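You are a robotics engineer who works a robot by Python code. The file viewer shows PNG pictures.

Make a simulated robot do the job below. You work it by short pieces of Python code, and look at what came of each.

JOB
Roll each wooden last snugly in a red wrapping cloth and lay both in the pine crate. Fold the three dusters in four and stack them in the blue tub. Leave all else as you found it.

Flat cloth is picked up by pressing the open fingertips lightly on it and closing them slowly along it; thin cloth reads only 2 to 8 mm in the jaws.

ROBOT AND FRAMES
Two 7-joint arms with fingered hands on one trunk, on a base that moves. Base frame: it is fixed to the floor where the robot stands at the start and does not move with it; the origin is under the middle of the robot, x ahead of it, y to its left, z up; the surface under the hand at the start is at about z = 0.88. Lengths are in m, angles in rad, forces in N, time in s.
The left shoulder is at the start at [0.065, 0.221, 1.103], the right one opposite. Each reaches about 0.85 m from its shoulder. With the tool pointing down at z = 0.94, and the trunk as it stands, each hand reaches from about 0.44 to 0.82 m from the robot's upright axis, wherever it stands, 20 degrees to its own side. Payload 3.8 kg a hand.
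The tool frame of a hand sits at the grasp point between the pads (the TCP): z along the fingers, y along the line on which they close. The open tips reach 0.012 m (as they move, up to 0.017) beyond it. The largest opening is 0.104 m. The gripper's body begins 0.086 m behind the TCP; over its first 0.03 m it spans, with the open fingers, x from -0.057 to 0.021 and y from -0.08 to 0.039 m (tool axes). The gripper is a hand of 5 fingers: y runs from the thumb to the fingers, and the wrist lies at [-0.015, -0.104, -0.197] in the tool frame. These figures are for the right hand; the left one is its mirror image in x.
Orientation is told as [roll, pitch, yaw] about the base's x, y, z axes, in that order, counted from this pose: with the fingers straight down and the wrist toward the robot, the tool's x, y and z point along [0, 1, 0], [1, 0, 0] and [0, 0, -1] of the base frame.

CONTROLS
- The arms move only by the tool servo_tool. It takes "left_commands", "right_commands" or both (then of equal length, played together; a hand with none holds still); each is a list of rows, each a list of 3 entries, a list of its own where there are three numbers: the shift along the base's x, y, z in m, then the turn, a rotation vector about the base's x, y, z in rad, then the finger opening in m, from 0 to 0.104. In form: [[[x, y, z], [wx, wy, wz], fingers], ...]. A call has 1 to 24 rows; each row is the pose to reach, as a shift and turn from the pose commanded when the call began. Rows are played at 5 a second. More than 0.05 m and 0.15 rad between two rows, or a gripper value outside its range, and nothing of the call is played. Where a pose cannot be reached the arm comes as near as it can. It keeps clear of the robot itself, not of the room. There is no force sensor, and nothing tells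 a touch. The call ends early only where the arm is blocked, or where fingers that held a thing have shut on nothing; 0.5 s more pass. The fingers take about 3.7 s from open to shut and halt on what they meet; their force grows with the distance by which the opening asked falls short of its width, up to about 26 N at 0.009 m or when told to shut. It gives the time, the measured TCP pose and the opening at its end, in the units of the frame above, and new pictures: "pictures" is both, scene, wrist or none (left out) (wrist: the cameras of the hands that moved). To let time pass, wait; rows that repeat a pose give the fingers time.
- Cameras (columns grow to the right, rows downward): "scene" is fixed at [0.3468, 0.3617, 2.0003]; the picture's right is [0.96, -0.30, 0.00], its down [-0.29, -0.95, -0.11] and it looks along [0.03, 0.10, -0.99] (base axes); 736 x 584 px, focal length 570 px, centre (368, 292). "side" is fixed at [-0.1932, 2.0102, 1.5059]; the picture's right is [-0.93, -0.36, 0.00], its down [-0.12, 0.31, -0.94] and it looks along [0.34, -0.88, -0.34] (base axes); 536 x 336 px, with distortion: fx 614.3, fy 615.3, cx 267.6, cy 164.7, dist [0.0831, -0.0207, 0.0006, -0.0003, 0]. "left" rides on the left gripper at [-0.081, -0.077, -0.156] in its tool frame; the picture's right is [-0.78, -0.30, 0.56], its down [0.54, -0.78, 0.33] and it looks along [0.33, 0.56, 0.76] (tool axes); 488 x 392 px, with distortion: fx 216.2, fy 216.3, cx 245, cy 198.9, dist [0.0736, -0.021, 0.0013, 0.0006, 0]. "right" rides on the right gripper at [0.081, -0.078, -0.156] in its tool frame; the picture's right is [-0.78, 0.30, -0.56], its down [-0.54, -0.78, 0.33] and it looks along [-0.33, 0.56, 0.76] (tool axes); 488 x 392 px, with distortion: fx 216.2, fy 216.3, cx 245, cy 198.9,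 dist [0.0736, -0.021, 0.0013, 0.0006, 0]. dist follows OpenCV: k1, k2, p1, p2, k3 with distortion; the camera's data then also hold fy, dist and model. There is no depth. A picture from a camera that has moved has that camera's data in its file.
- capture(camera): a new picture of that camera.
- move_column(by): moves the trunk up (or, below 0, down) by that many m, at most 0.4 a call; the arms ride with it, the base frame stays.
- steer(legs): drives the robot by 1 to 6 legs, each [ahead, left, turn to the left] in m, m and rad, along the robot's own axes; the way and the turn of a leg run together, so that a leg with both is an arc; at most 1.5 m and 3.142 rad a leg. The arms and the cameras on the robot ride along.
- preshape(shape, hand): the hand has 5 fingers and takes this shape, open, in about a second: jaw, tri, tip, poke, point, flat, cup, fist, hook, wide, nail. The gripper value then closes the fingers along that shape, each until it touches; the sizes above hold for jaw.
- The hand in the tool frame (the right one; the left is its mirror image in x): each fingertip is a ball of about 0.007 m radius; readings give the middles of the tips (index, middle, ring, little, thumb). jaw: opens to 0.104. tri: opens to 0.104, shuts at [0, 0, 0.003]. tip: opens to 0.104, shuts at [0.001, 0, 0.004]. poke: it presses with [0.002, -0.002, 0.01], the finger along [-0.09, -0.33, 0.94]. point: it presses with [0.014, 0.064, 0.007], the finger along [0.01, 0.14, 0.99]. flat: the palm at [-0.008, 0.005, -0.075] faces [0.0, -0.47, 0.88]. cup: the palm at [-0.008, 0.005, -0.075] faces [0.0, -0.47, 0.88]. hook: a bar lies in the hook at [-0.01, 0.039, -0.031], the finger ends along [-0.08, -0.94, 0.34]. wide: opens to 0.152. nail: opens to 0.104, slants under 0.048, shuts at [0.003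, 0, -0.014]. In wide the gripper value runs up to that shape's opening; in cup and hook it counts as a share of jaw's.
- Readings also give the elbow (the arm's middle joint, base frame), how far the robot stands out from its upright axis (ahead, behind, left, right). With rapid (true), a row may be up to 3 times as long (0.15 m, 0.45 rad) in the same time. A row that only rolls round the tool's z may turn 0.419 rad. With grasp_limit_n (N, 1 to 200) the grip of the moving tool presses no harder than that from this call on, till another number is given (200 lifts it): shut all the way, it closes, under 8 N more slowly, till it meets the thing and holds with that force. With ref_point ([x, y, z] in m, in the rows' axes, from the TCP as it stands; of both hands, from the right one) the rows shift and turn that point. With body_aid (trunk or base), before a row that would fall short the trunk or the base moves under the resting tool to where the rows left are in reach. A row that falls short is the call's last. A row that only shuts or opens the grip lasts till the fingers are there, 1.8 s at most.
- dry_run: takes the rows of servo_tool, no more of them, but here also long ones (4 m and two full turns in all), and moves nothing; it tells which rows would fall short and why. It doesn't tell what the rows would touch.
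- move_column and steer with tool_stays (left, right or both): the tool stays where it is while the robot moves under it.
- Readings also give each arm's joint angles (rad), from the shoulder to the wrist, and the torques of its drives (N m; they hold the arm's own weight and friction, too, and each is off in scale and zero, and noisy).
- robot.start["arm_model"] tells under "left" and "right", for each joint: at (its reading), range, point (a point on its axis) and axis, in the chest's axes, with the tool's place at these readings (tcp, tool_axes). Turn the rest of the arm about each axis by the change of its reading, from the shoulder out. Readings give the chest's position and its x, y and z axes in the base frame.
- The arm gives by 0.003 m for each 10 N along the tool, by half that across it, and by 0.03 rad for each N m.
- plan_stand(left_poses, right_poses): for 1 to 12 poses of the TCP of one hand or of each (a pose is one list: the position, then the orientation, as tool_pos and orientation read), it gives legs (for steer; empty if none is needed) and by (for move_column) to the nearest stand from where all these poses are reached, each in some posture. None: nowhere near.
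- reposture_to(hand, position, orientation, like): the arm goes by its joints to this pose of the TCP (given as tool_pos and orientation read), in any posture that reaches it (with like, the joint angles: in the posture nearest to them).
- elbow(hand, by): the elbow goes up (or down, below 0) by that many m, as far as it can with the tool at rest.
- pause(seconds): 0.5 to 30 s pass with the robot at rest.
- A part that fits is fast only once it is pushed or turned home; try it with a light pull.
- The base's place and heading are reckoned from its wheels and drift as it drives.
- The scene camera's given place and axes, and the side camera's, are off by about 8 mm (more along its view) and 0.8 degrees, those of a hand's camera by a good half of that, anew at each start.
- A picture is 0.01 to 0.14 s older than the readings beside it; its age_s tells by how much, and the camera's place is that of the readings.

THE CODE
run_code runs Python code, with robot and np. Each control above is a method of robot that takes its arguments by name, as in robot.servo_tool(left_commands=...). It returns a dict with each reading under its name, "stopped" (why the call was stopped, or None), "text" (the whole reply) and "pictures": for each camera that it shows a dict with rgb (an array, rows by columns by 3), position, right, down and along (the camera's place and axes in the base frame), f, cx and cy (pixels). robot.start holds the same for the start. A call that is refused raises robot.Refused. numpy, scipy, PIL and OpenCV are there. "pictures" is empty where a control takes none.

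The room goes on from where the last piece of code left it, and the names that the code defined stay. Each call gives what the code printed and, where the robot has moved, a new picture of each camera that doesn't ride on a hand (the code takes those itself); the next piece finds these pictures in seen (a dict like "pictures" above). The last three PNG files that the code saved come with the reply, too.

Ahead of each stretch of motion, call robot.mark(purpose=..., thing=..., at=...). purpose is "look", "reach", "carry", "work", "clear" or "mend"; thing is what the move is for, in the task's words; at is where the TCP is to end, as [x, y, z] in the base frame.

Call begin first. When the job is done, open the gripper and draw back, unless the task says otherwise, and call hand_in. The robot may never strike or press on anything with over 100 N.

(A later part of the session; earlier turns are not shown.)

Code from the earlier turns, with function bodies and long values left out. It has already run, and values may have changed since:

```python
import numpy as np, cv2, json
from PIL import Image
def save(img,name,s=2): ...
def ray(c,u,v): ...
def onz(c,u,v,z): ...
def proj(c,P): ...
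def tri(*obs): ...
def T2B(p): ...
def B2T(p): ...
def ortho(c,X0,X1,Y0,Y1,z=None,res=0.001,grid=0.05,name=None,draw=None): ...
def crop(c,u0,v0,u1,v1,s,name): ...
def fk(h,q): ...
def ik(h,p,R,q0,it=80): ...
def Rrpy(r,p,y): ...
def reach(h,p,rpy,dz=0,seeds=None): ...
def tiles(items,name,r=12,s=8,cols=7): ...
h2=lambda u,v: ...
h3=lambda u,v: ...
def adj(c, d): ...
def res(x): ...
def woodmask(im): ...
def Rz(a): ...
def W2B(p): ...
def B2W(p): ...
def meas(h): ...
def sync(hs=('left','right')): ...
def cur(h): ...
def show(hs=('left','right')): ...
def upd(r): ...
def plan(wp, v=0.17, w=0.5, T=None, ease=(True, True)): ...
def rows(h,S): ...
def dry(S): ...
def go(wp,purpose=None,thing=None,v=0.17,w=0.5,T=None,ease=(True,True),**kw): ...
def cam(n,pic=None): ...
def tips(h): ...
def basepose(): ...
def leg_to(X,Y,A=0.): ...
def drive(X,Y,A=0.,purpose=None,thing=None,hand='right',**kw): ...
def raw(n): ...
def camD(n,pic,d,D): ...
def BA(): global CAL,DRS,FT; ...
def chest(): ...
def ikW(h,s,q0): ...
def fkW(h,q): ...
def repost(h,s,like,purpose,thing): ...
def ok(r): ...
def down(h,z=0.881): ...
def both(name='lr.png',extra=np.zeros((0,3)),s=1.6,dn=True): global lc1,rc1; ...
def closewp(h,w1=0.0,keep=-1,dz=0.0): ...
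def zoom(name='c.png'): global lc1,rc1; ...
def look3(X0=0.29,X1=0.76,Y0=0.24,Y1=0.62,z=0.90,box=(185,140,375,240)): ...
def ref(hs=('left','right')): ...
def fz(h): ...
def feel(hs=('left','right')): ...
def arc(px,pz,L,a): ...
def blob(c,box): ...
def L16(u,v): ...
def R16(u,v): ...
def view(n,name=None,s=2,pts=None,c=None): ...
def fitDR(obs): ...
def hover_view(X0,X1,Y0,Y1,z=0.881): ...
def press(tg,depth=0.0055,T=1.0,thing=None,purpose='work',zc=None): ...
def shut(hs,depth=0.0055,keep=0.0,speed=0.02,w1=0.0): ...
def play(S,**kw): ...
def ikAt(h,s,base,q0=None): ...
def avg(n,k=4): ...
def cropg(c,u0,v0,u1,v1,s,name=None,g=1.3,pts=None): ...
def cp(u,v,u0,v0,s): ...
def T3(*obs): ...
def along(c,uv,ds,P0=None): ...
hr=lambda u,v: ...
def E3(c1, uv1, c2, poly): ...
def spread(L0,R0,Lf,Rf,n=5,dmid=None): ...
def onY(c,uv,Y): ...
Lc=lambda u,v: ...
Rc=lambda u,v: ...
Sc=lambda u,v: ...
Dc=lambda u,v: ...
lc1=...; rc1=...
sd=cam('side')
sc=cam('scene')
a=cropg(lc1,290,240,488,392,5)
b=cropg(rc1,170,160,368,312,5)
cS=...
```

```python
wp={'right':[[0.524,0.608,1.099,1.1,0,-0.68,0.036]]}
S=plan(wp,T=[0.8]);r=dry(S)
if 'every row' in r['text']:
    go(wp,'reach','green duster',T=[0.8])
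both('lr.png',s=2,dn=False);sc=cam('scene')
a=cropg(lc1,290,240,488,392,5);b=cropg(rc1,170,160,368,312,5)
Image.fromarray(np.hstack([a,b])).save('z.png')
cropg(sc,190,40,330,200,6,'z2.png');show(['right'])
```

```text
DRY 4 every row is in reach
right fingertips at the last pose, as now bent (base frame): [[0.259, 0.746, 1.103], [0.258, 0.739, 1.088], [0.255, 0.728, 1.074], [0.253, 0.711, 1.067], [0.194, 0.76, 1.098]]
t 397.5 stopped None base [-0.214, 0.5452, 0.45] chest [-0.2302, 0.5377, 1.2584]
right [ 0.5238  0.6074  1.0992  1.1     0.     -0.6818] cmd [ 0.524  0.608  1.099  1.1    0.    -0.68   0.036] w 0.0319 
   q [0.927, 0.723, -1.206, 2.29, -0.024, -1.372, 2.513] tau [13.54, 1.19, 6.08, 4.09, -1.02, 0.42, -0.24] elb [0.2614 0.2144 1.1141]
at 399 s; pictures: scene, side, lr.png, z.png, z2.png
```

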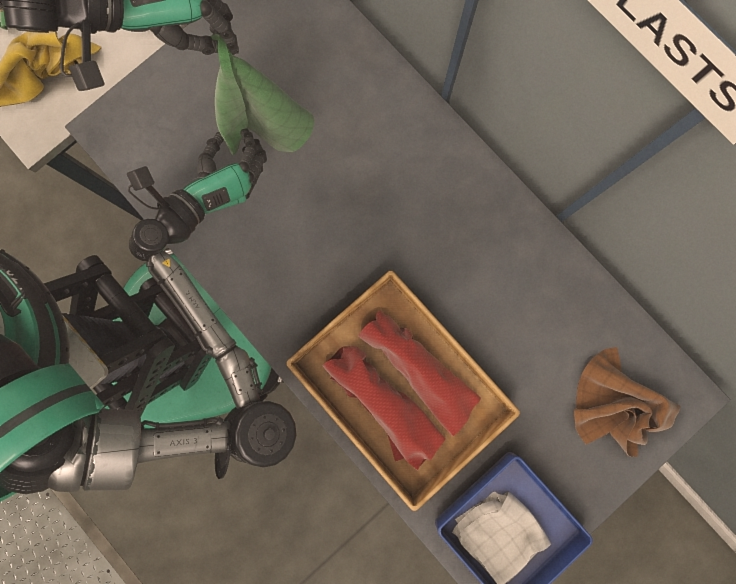

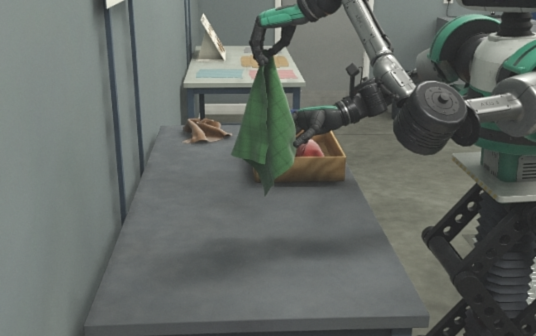

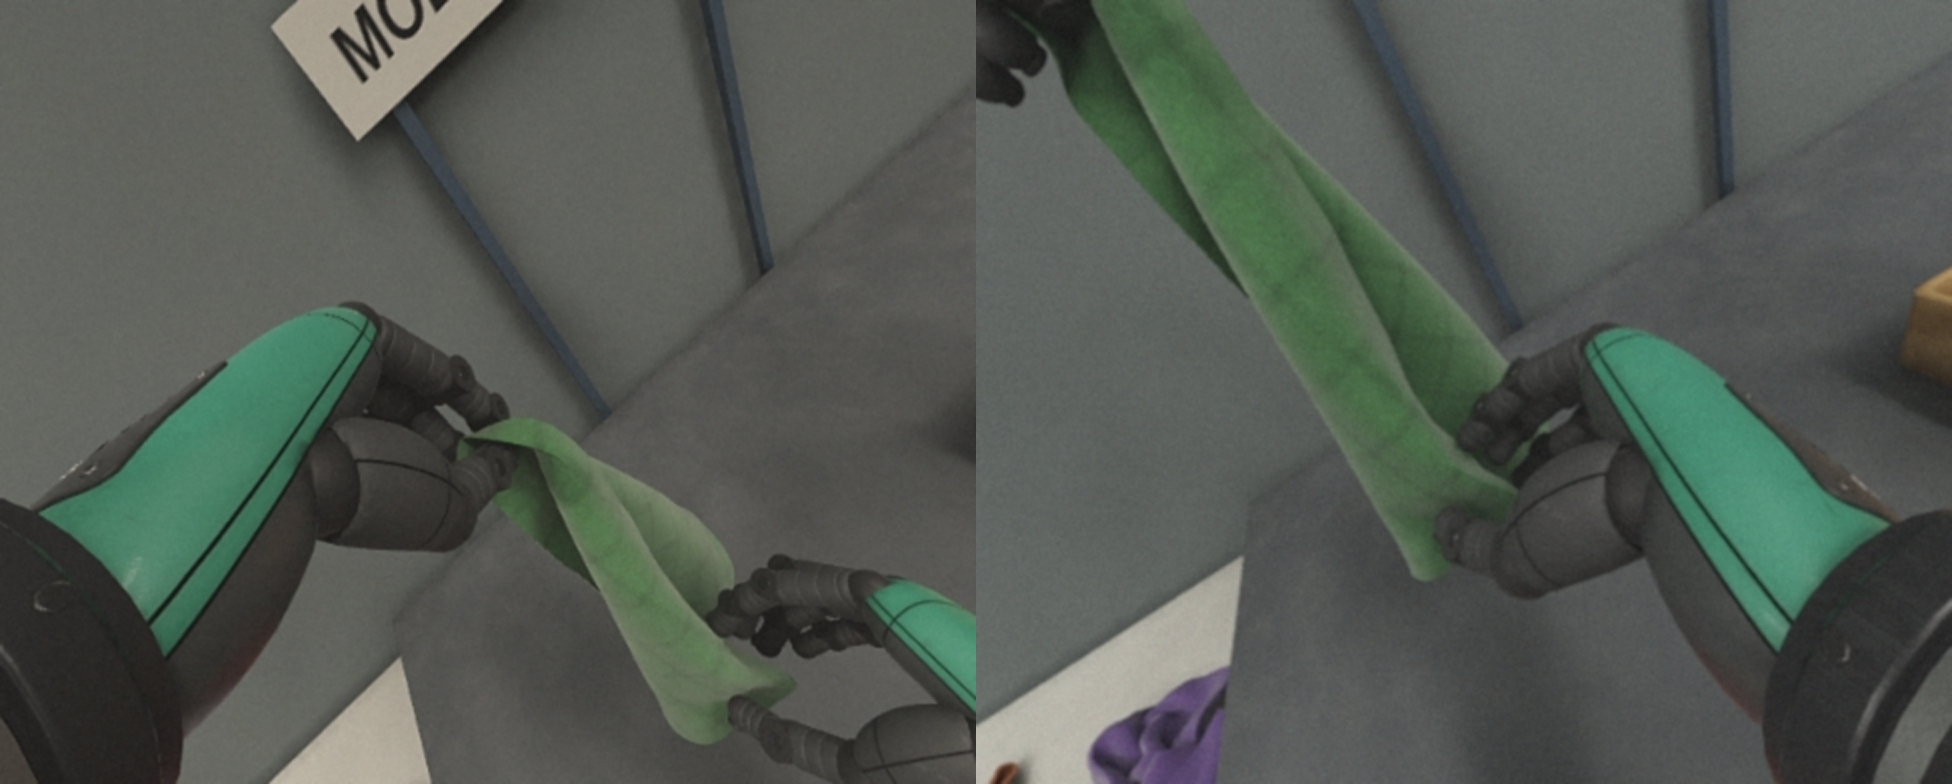

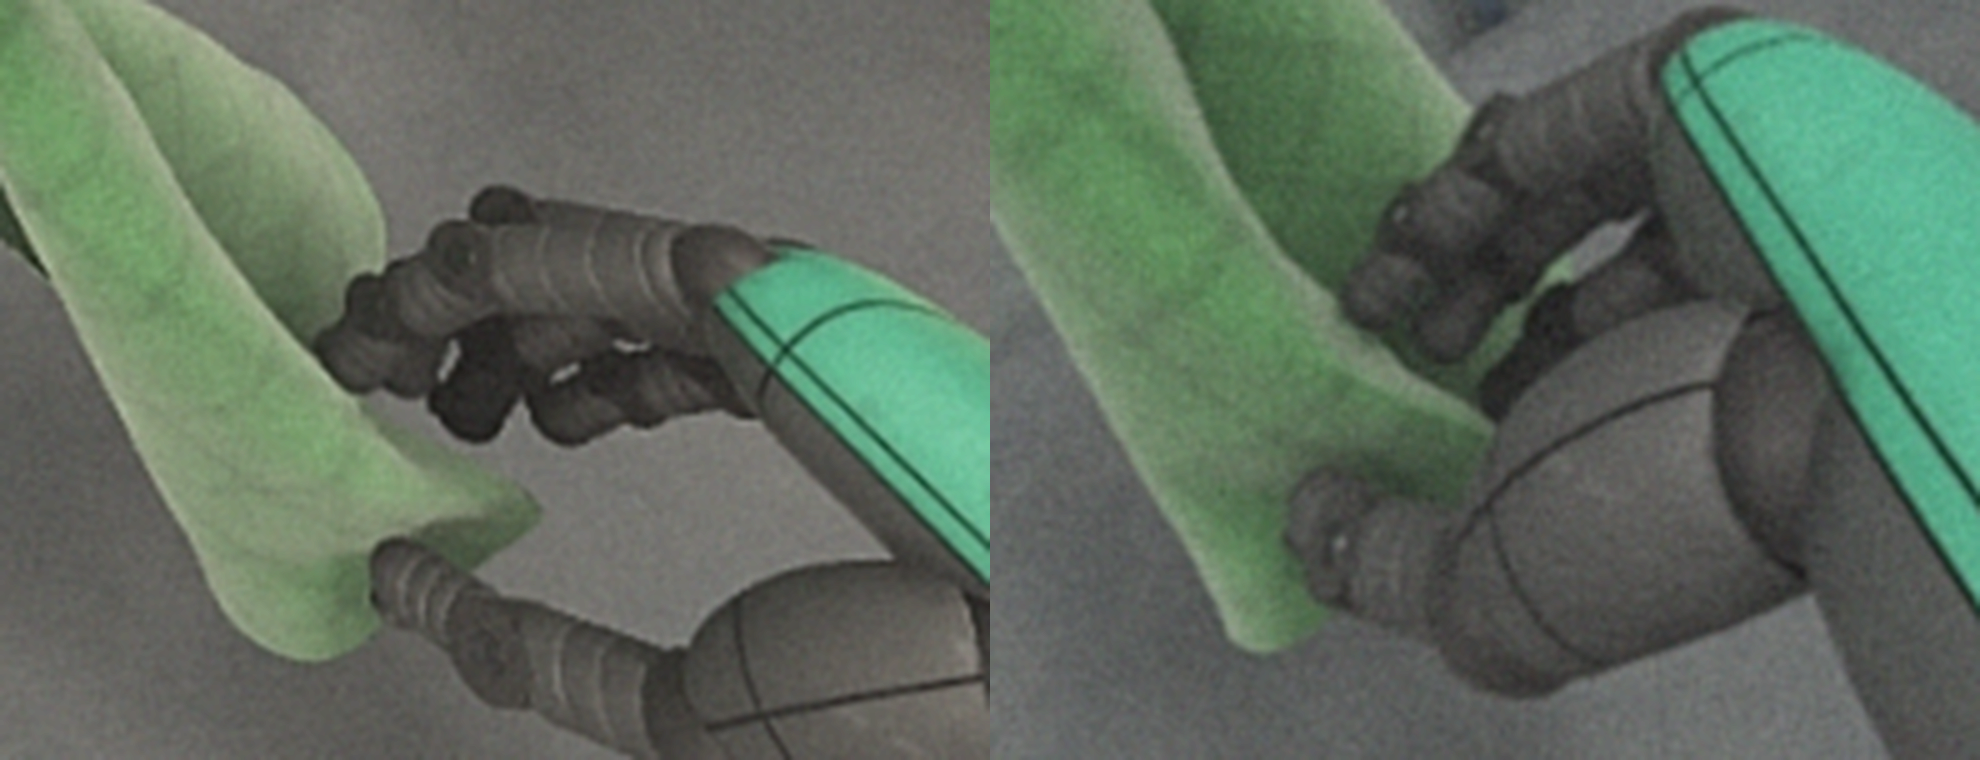

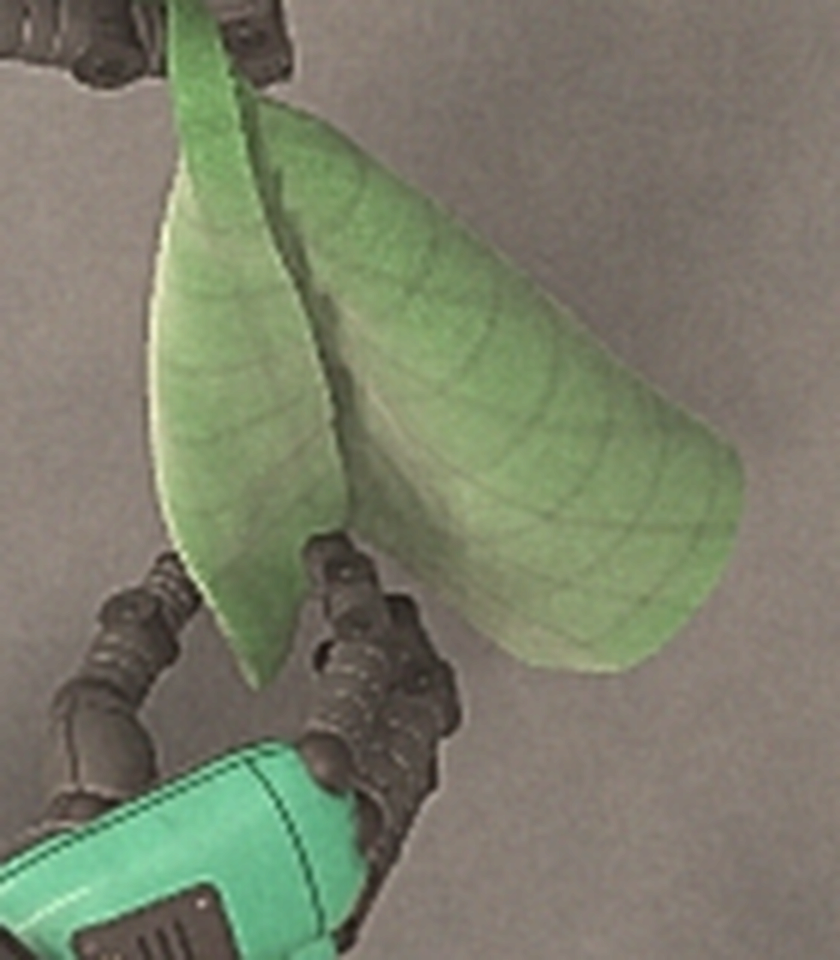

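```python
go({'right':[[0.524,0.608,1.099,1.1,0,-0.68,0.0]]},'reach','green duster',T=[1.4])
both('lr.png',s=2,dn=False);sc=cam('scene')
a=cropg(lc1,290,240,488,392,5);b=cropg(rc1,170,160,368,312,5)
Image.fromarray(np.hstack([a,b])).save('z.png')
cropg(sc,190,40,330,200,6,'z2.png');show(['right'])
```

```text
t 401.4 stopped None base [-0.214, 0.5452, 0.45] chest [-0.2301, 0.5378, 1.2584]
right [ 0.5239  0.6074  1.0995  1.1     0.     -0.6798] cmd [ 0.524  0.608  1.099  1.1    0.    -0.68   0.   ] w 0.0089 
   q [0.927, 0.723, -1.206, 2.29, -0.023, -1.372, 2.512] tau [12.84, 1.09, 5.73, 4.04, -1.11, 0.52, -0.12] elb [0.2614 0.2144 1.1141]
at 404 s; pictures: scene, side, lr.png, z.png, z2.png
```

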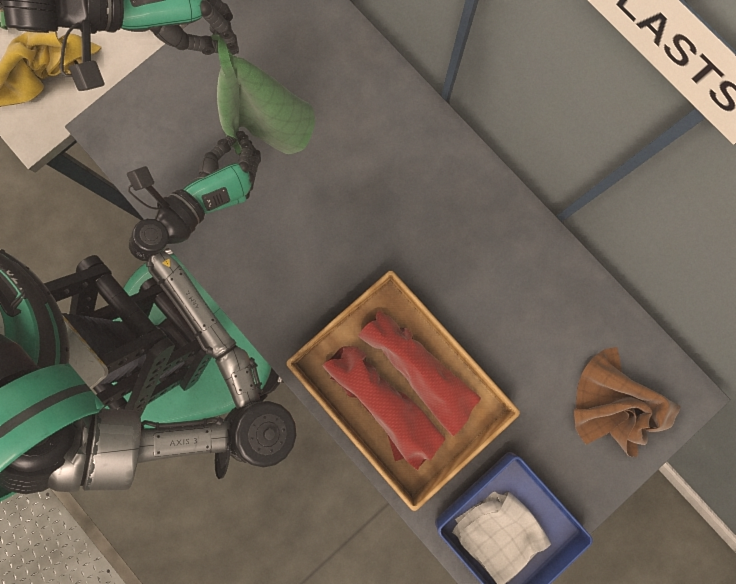

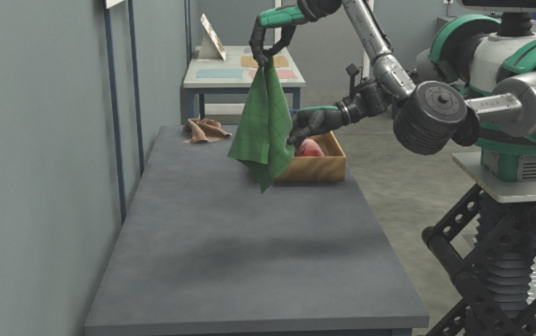

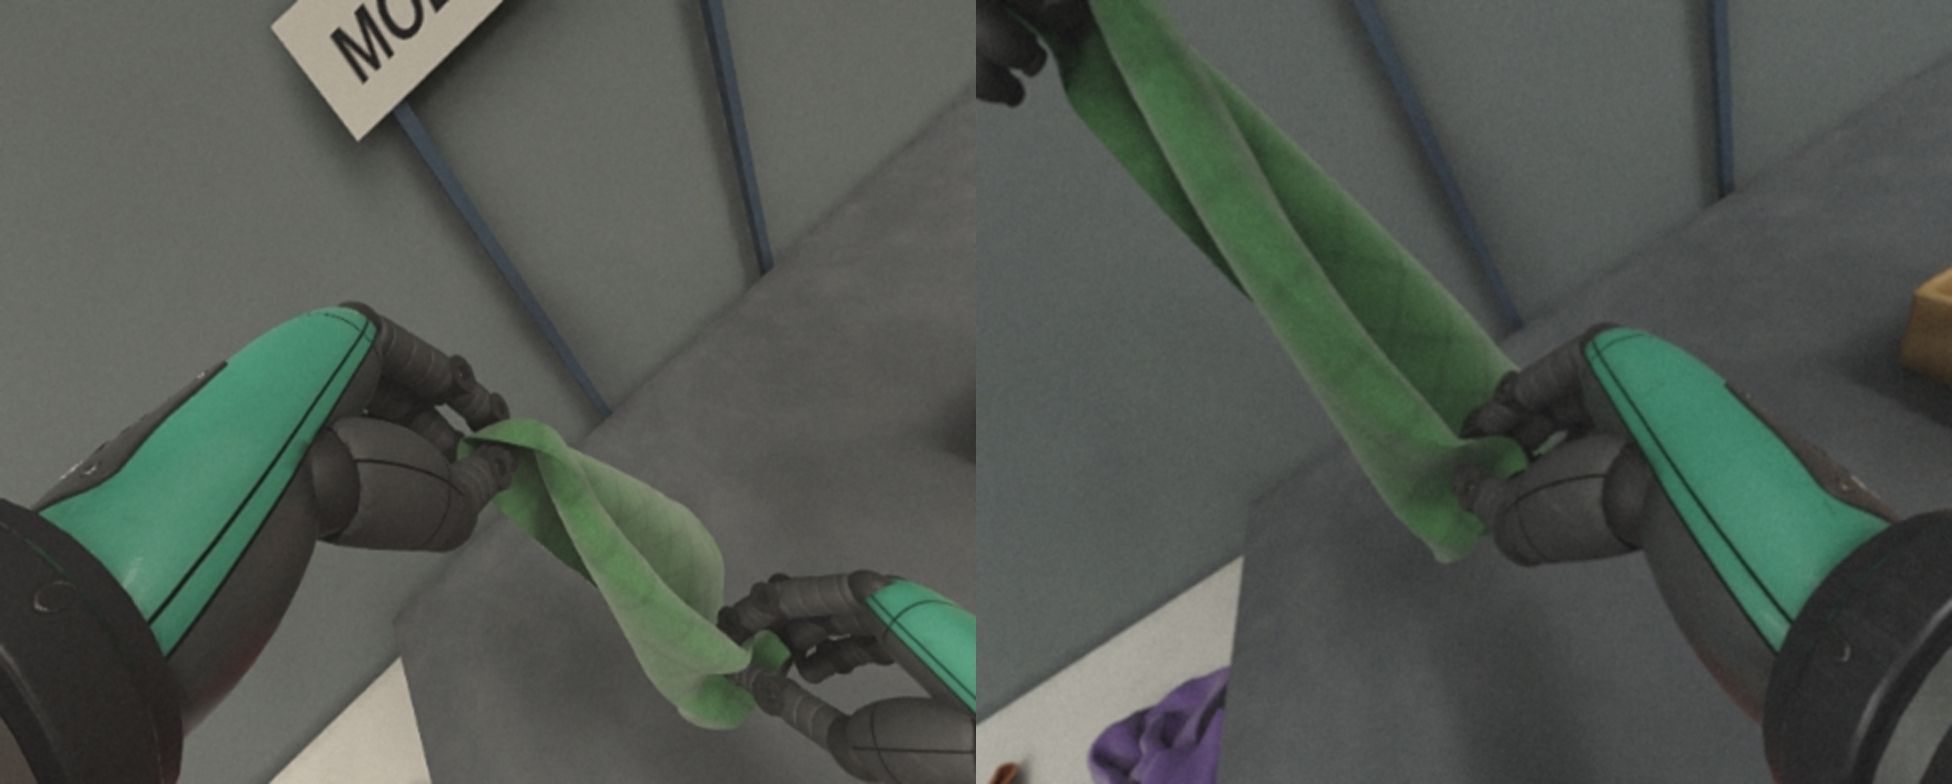

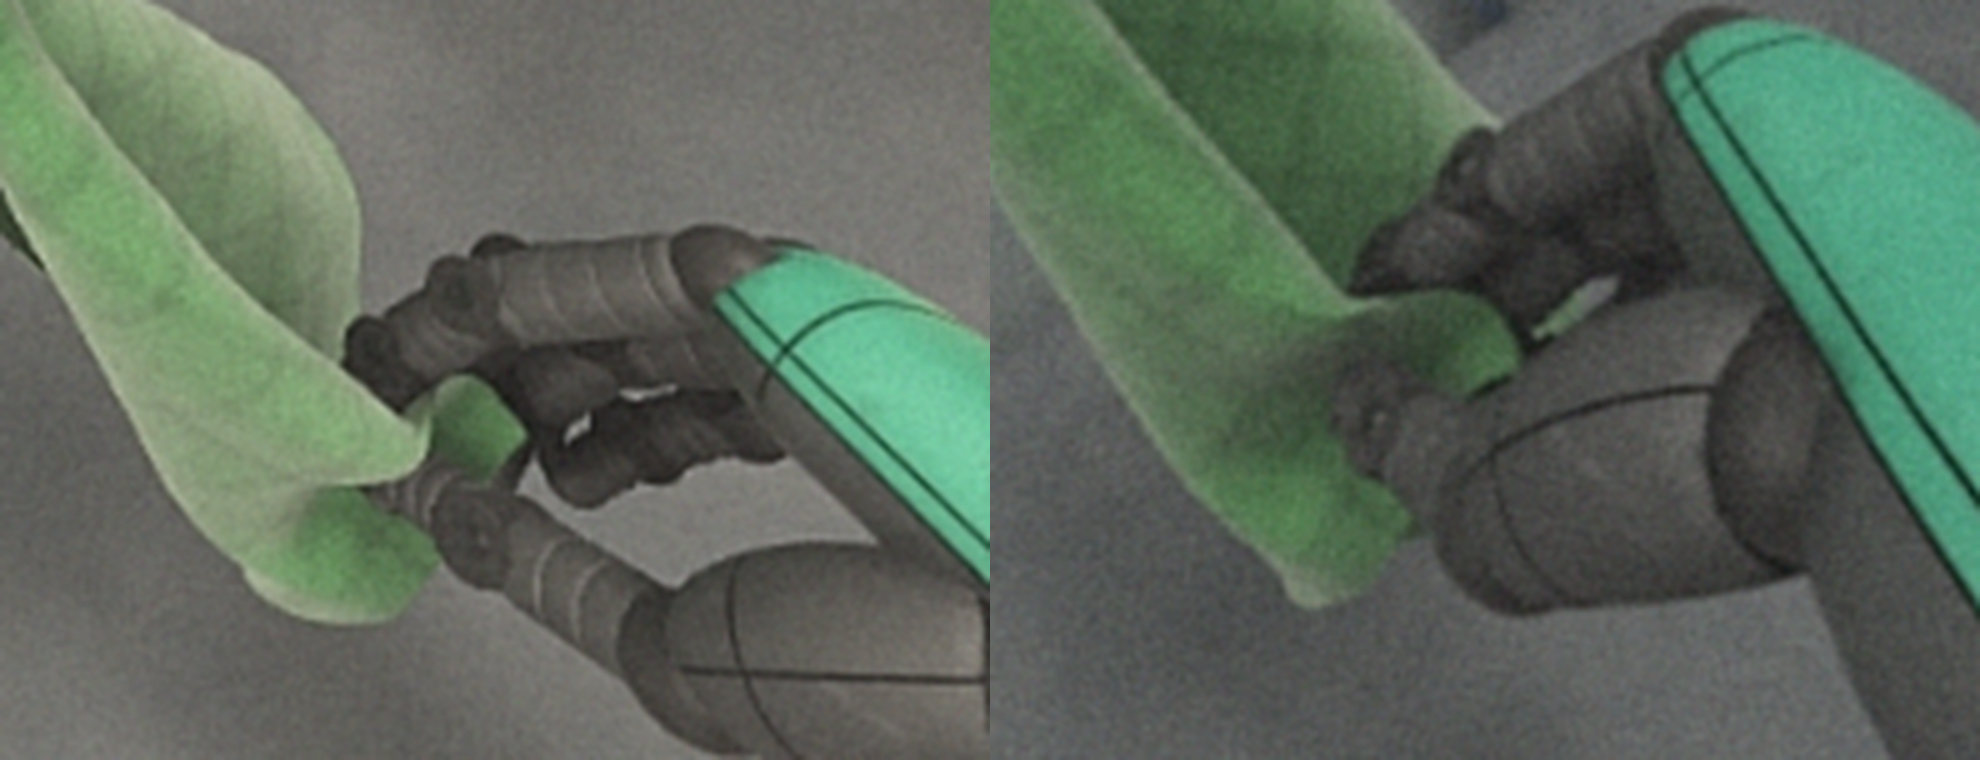

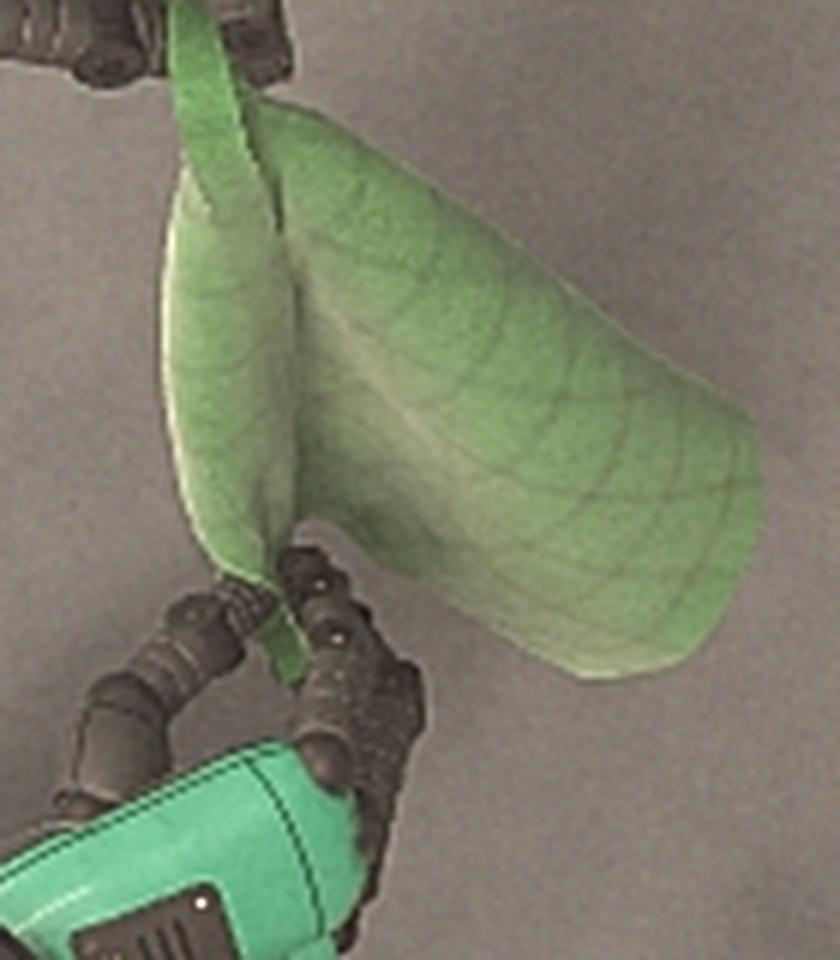

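```python
wp=spread(cur('left'),cur('right'),[0.70,0.685,1.175,-0.12,-0.25,-0.2],[0.70,0.493,1.135,0.15,-0.25,0.2],dmid=0.008)
S=plan(wp,v=0.16,w=0.6);r=dry(S)
if 'every row' in r['text']:
    go(wp,'work','green duster',v=0.16,w=0.6)
both('lr.png',s=2,dn=False);sc=cam('scene');sd=cam('side');show()
cropg(sd,170,70,340,250,5,'z2.png');cropg(sc,220,20,420,240,4,'z.png')
```

```text
DRY 11 every row is in reach
left fingertips at the last pose, as now bent (base frame): [[0.372, 0.884, 1.174], [0.352, 0.902, 1.175], [0.352, 0.919, 1.173], [0.349, 0.935, 1.183], [0.361, 0.885, 1.179]]
right fingertips at the last pose, as now bent (base frame): [[0.444, 0.726, 1.135], [0.448, 0.712, 1.132], [0.455, 0.697, 1.132], [0.464, 0.683, 1.142], [0.433, 0.716, 1.136]]
t 407.6 stopped None base [-0.214, 0.5452, 0.45] chest [-0.2302, 0.5376, 1.2581]
left [ 0.7     0.6844  1.1751 -0.119  -0.255  -0.2038] cmd [ 0.7    0.685  1.175 -0.12  -0.25  -0.2    0.   ] w 0.0016 
   q [1.349, 0.435, -0.916, 1.37, 0.841, -1.187, 0.546] tau [18.92, 0.51, 6.88, 3.32, -0.46, 0.83, 0.09] elb [0.3206 0.9331 1.2021]
right [ 0.7     0.4922  1.1348  0.147  -0.253   0.2042] cmd [ 0.7    0.493  1.135  0.15  -0.25   0.2    0.   ] w 0.0043 
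   q [1.478, 0.714, -1.264, 1.475, 1.051, -0.948, 0.679] tau [18.05, 0.99, 7.53, 1.67, -0.51, 1.18, -0.07] elb [0.3091 0.2181 1.2331]
at 410 s; pictures: scene, side, lr.png, z2.png, z.png
```

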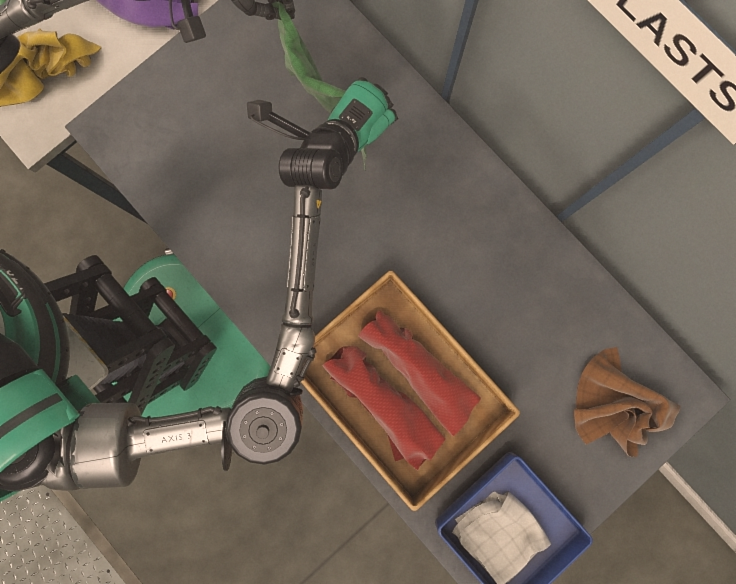

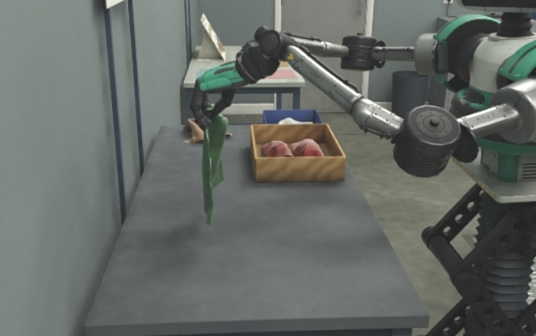

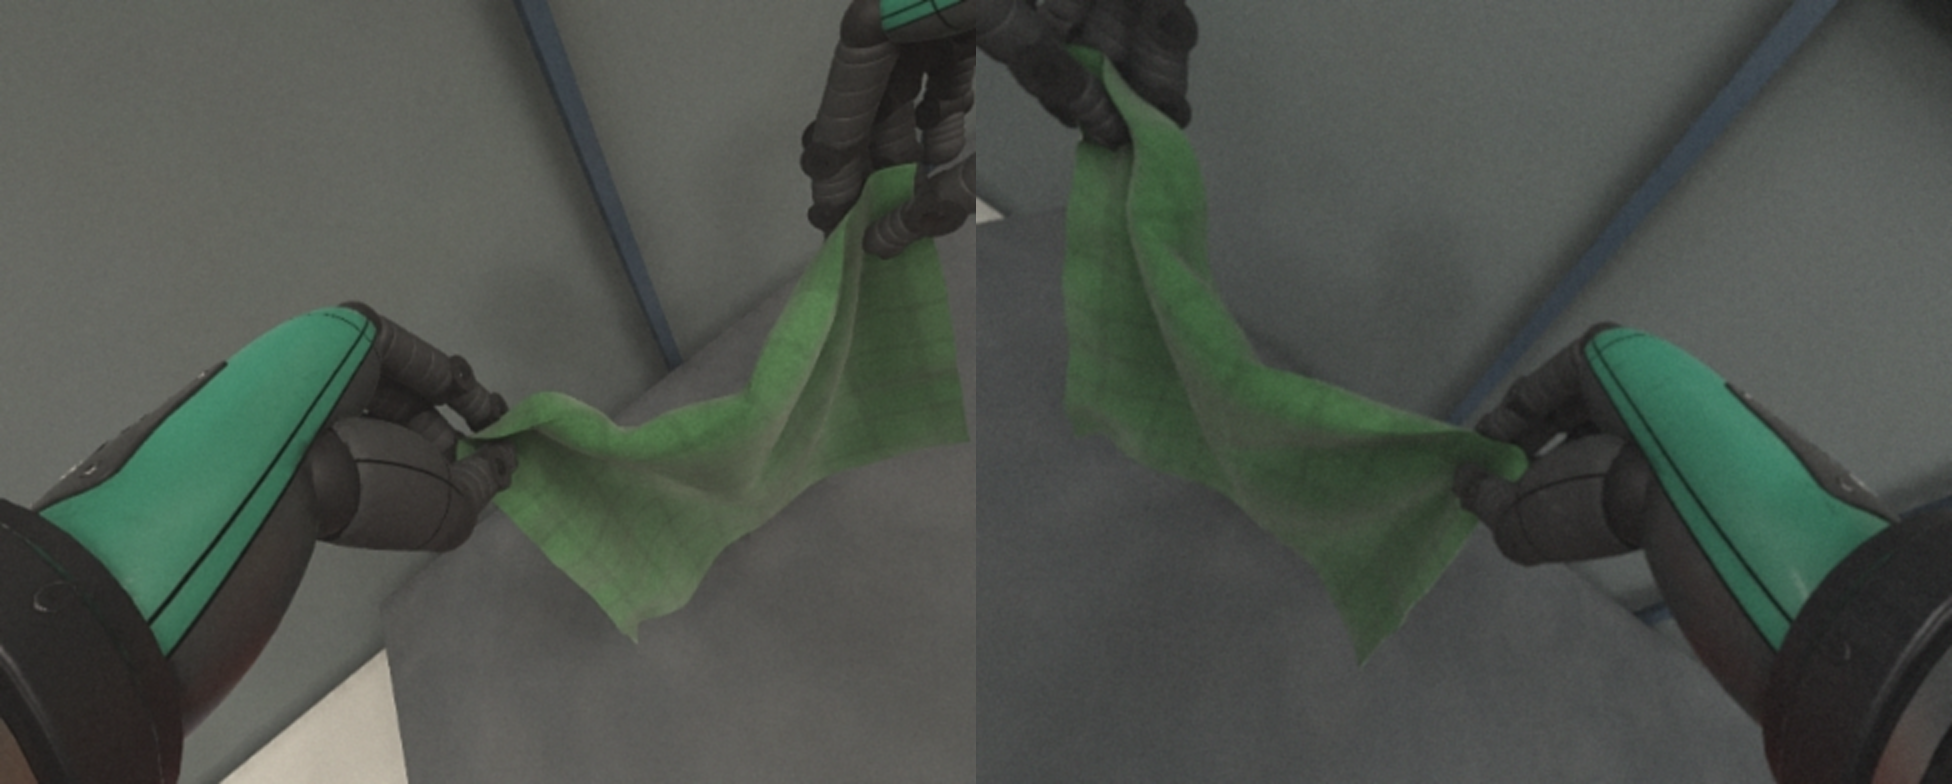

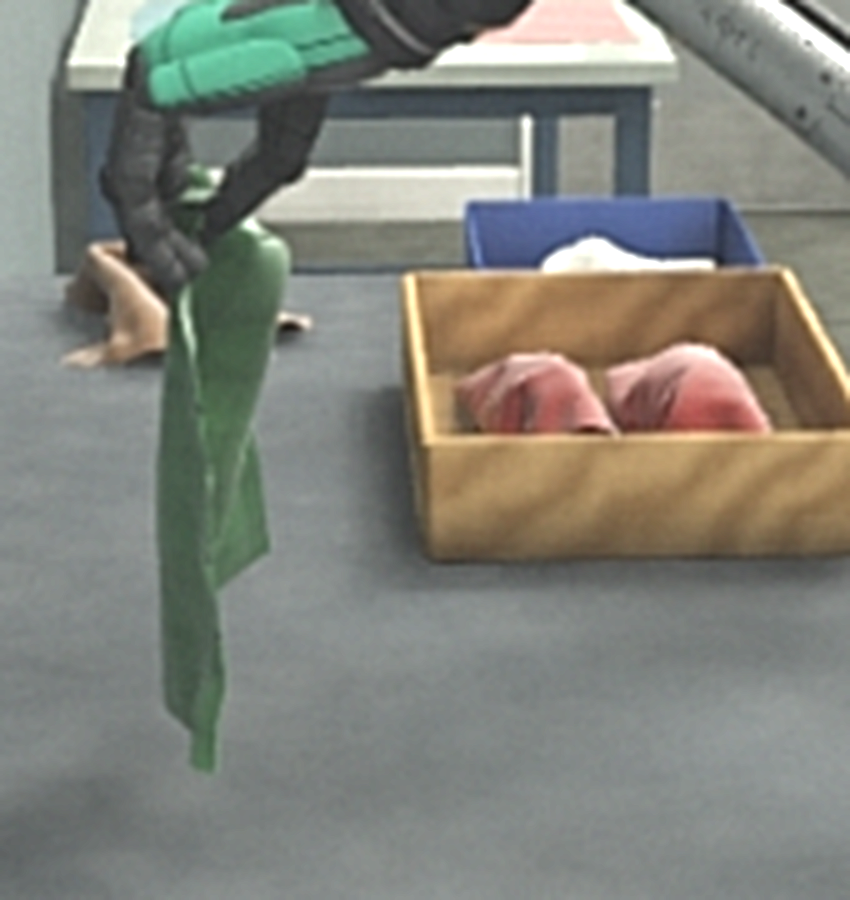

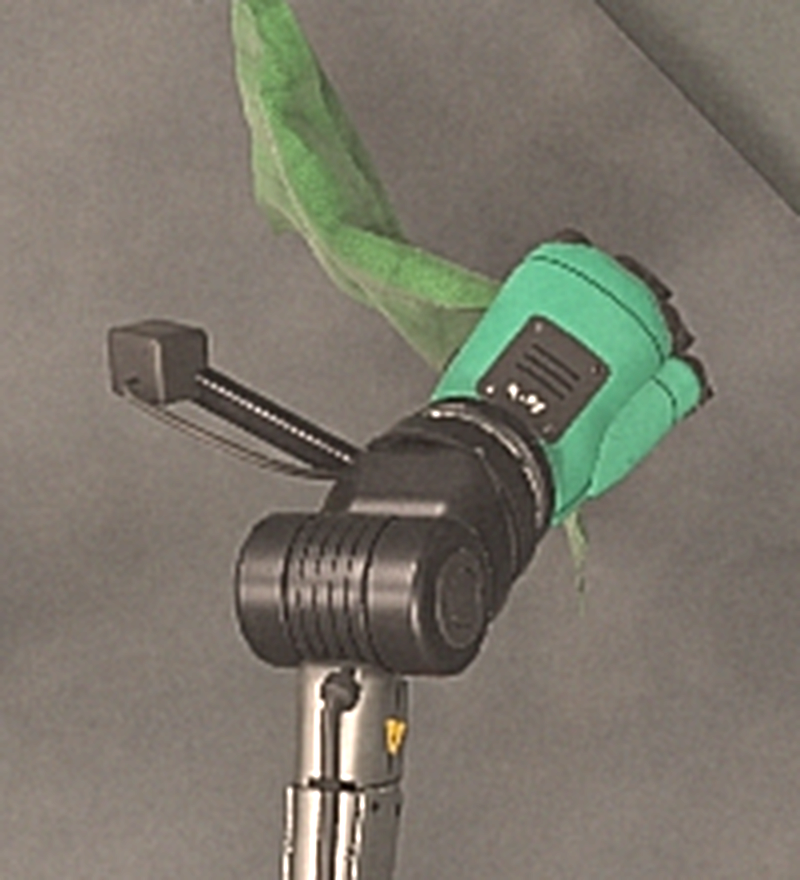

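```python
print('BL',T3((lc1,h2(637,642)),(rc1,hr(1075,435)),(sd,cp(208,772,170,70,5))))
print('BR',T3((lc1,h2(968,440)),(rc1,hr(1361,668)),(sd,cp(268,551,170,70,5))))
print('sag',T3((lc1,h2(750,392)),(rc1,hr(1260,365)),(sc,cp(400,240,220,20,4))))
def frontal(c,X,Y0,Y1,Z0,Z1,res=0.0005):
    ys=np.arange(Y1,Y0,-res);zs=np.arange(Z1,Z0,-res)
    Z,Y=np.meshgrid(zs,ys,indexing='ij');P=np.stack([np.full_like(Z,X),Y,Z],-1).reshape(-1,3)
    uv=proj(c,T2B(P)).astype('f4').reshape(Z.shape+(2,))
    im=np.ascontiguousarray(cv2.remap(np.asarray(c['rgb']),uv[...,0],uv[...,1],cv2.INTER_CUBIC))
    im=np.clip(im*1.4,0,255).astype('u1')
    for z in np.arange(np.ceil(Z0/.05)*.05,Z1,.05):
        cv2.putText(im,'%.2f'%z,(2,int((Z1-z)/res)+4),0,.45,(255,255,0),1)
        for y in np.arange(np.ceil(Y0/.05)*.05,Y1,.05):
            cv2.drawMarker(im,(int((Y1-y)/res),int((Z1-z)/res)),(0,255,255),0,5,1);cv2.putText(im,'%.2f'%y,(int((Y1-y)/res)-16,12),0,.45,(255,255,0),1)
    return im
Image.fromarray(np.hstack([frontal(c,0.695,0.42,0.77,0.89,1.22) for c in (lc1,rc1)])).save('f.png')
```

```text
BL (array([0.6997, 0.7   , 0.9441]), array([0.0066, 0.0014, 0.0056]))
BR (array([0.6808, 0.4537, 0.9534]), array([0.001 , 0.0018, 0.0015]))
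sag (array([0.689 , 0.5776, 1.1314]), array([0.0042, 0.0107, 0.0093]))
at 410 s; pictures: f.png
```

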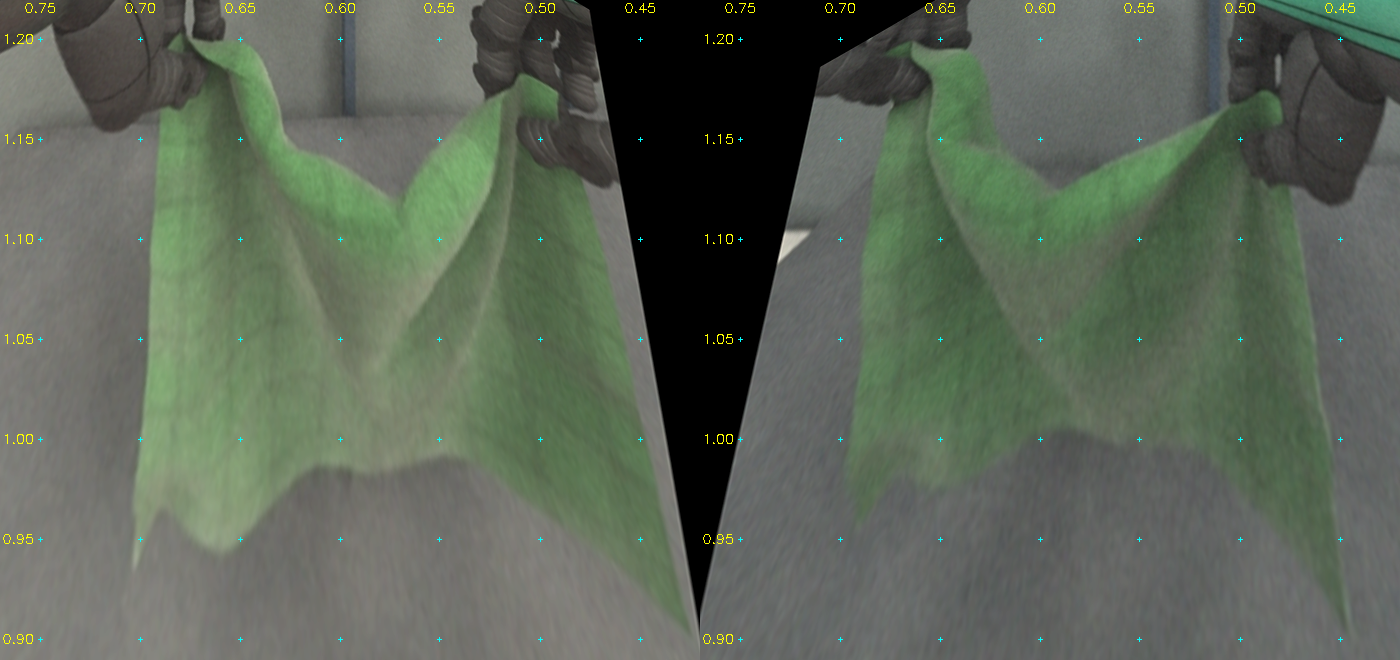

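```python
Lp=[(0.69,1.135),(0.655,1.098),(0.59,1.045),(0.525,0.985),(0.475,0.935),(0.44,0.905)]
Rp=[(0.69,1.09),(0.655,1.052),(0.59,0.998),(0.535,0.945),(0.505,0.915),(0.488,0.902)]
wp={'left':[[x,0.692,z,-0.12,-0.32,-0.15] for x,z in Lp],'right':[[x,0.487,z,0.12,-0.32,0.15] for x,z in Rp]}
S=plan(wp,v=0.13);r=dry(S)
if 'every row' in r['text']:
    go(wp,'work','green duster',v=0.13)
both('lr.png',s=2,dn=False);sc=cam('scene');sd=cam('side');show()
cropg(sd,170,130,370,290,5,'z2.png');ortho(sc,0.38,0.78,0.38,0.80,res=0.0005,name='o.png');
```

```text
DRY 15 every row is in reach
left fingertips at the last pose, as now bent (base frame): [[0.133, 0.785, 0.905], [0.112, 0.801, 0.905], [0.111, 0.819, 0.903], [0.106, 0.834, 0.913], [0.121, 0.786, 0.91]]
right fingertips at the last pose, as now bent (base frame): [[0.253, 0.633, 0.903], [0.257, 0.618, 0.9], [0.263, 0.603, 0.9], [0.271, 0.589, 0.911], [0.242, 0.624, 0.903]]
t 414.9 stopped None base [-0.214, 0.5452, 0.45] chest [-0.23, 0.5379, 1.2572]
left [ 0.4398  0.6915  0.9051 -0.114  -0.32   -0.1528] cmd [ 0.44   0.692  0.905 -0.12  -0.32  -0.15   0.   ] w 0.0016 
   q [0.496, 0.946, -1.152, 2.281, -0.101, -1.025, 1.316] tau [9.01, 2.66, 5.16, 5.19, -0.81, 0.38, 0.04] elb [0.143  1.0477 1.0868]
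right [ 0.4881  0.4859  0.9024  0.121  -0.318   0.1502] cmd [ 0.488  0.487  0.902  0.12  -0.32   0.15   0.   ] w 0.0043 
   q [0.852, 1.084, -1.436, 2.189, -0.024, -0.902, 1.52] tau [10.89, 4.26, 5.93, 4.14, -0.75, 0.45, -0.2] elb [0.1932 0.1405 1.1459]
at 415 s; pictures: scene, side, lr.png, z2.png, o.png
```

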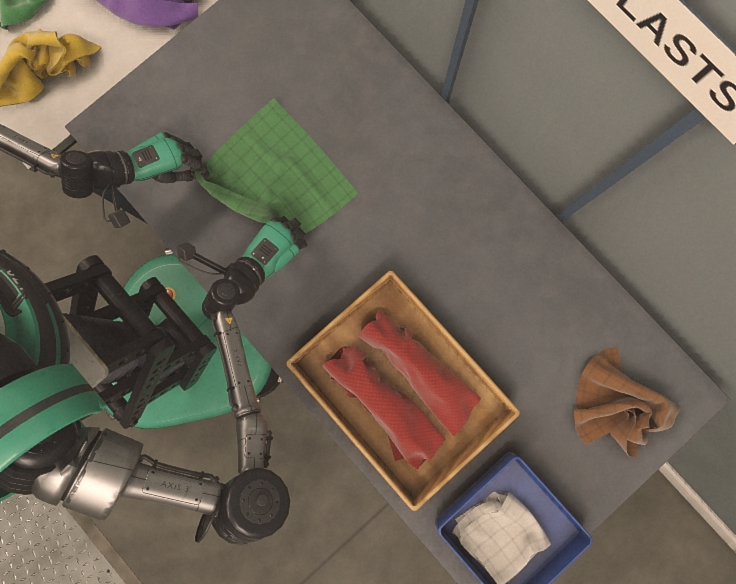

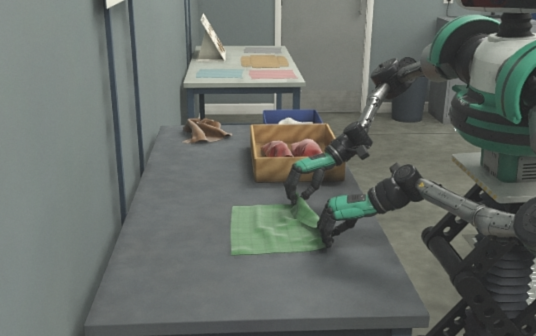

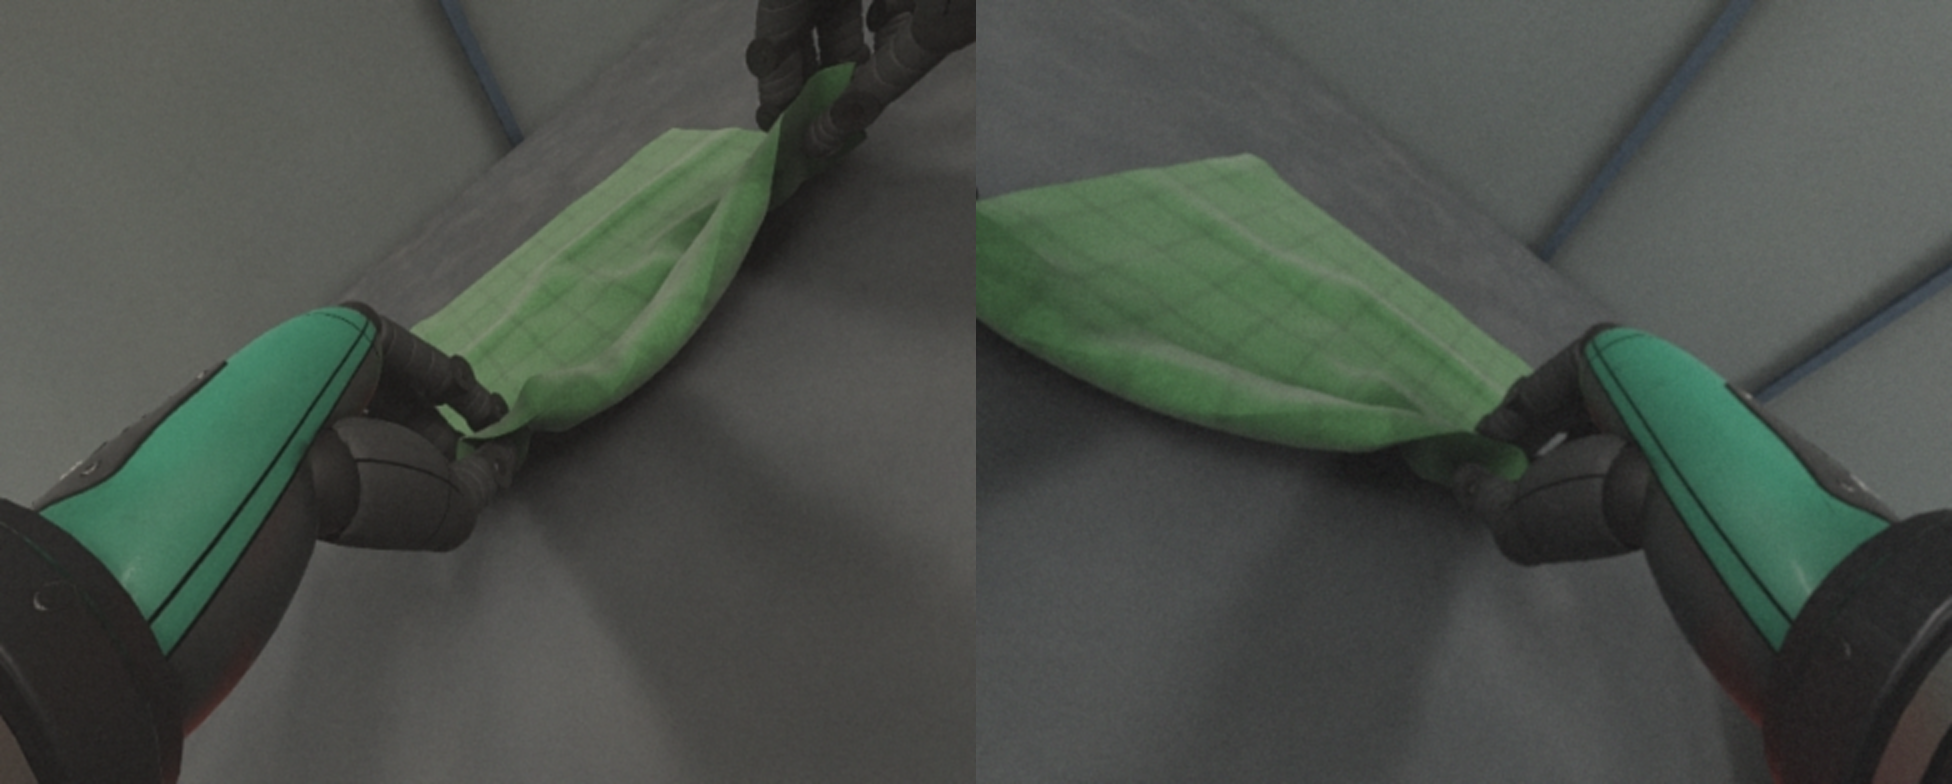

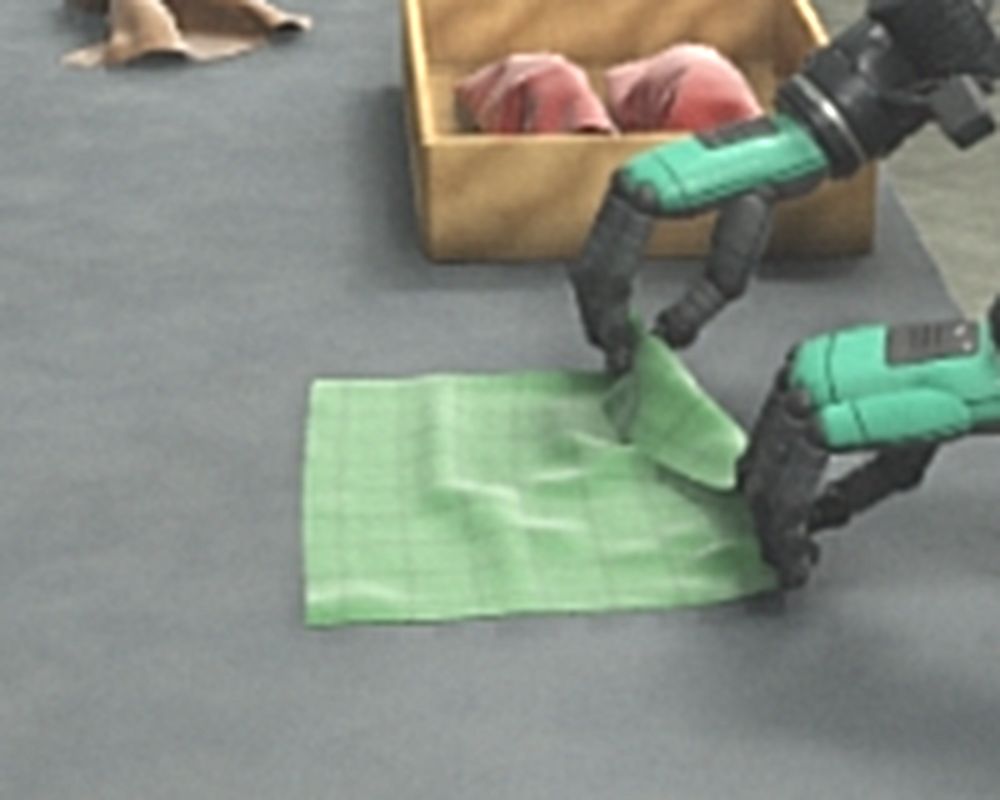

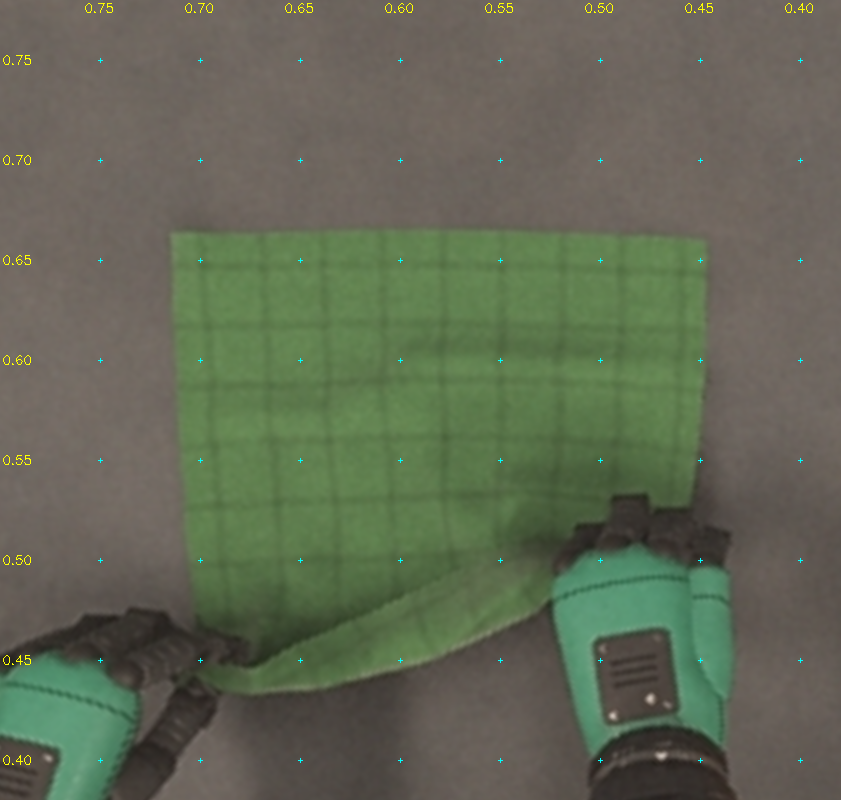

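```python
la=avg('left',6);ra=avg('right',6);sa=avg('side',6);ca=avg('scene',6)
a=cropg(la,290,20,450,180,6);b=cropg(ra,110,140,270,300,6)
Image.fromarray(np.hstack([a,b])).save('z.png')
cropg(sa,270,180,340,240,14,'z2.png');cropg(ca,190,160,330,260,8,'z3.png');print(tips('right'))
```

```text
[[0.5009 0.4907 0.9024]
 [0.4987 0.4755 0.9015]
 [0.499  0.4594 0.9007]
 [0.4996 0.443  0.9111]
 [0.4872 0.4865 0.9038]]
at 415 s; pictures: z.png, z2.png, z3.png
```

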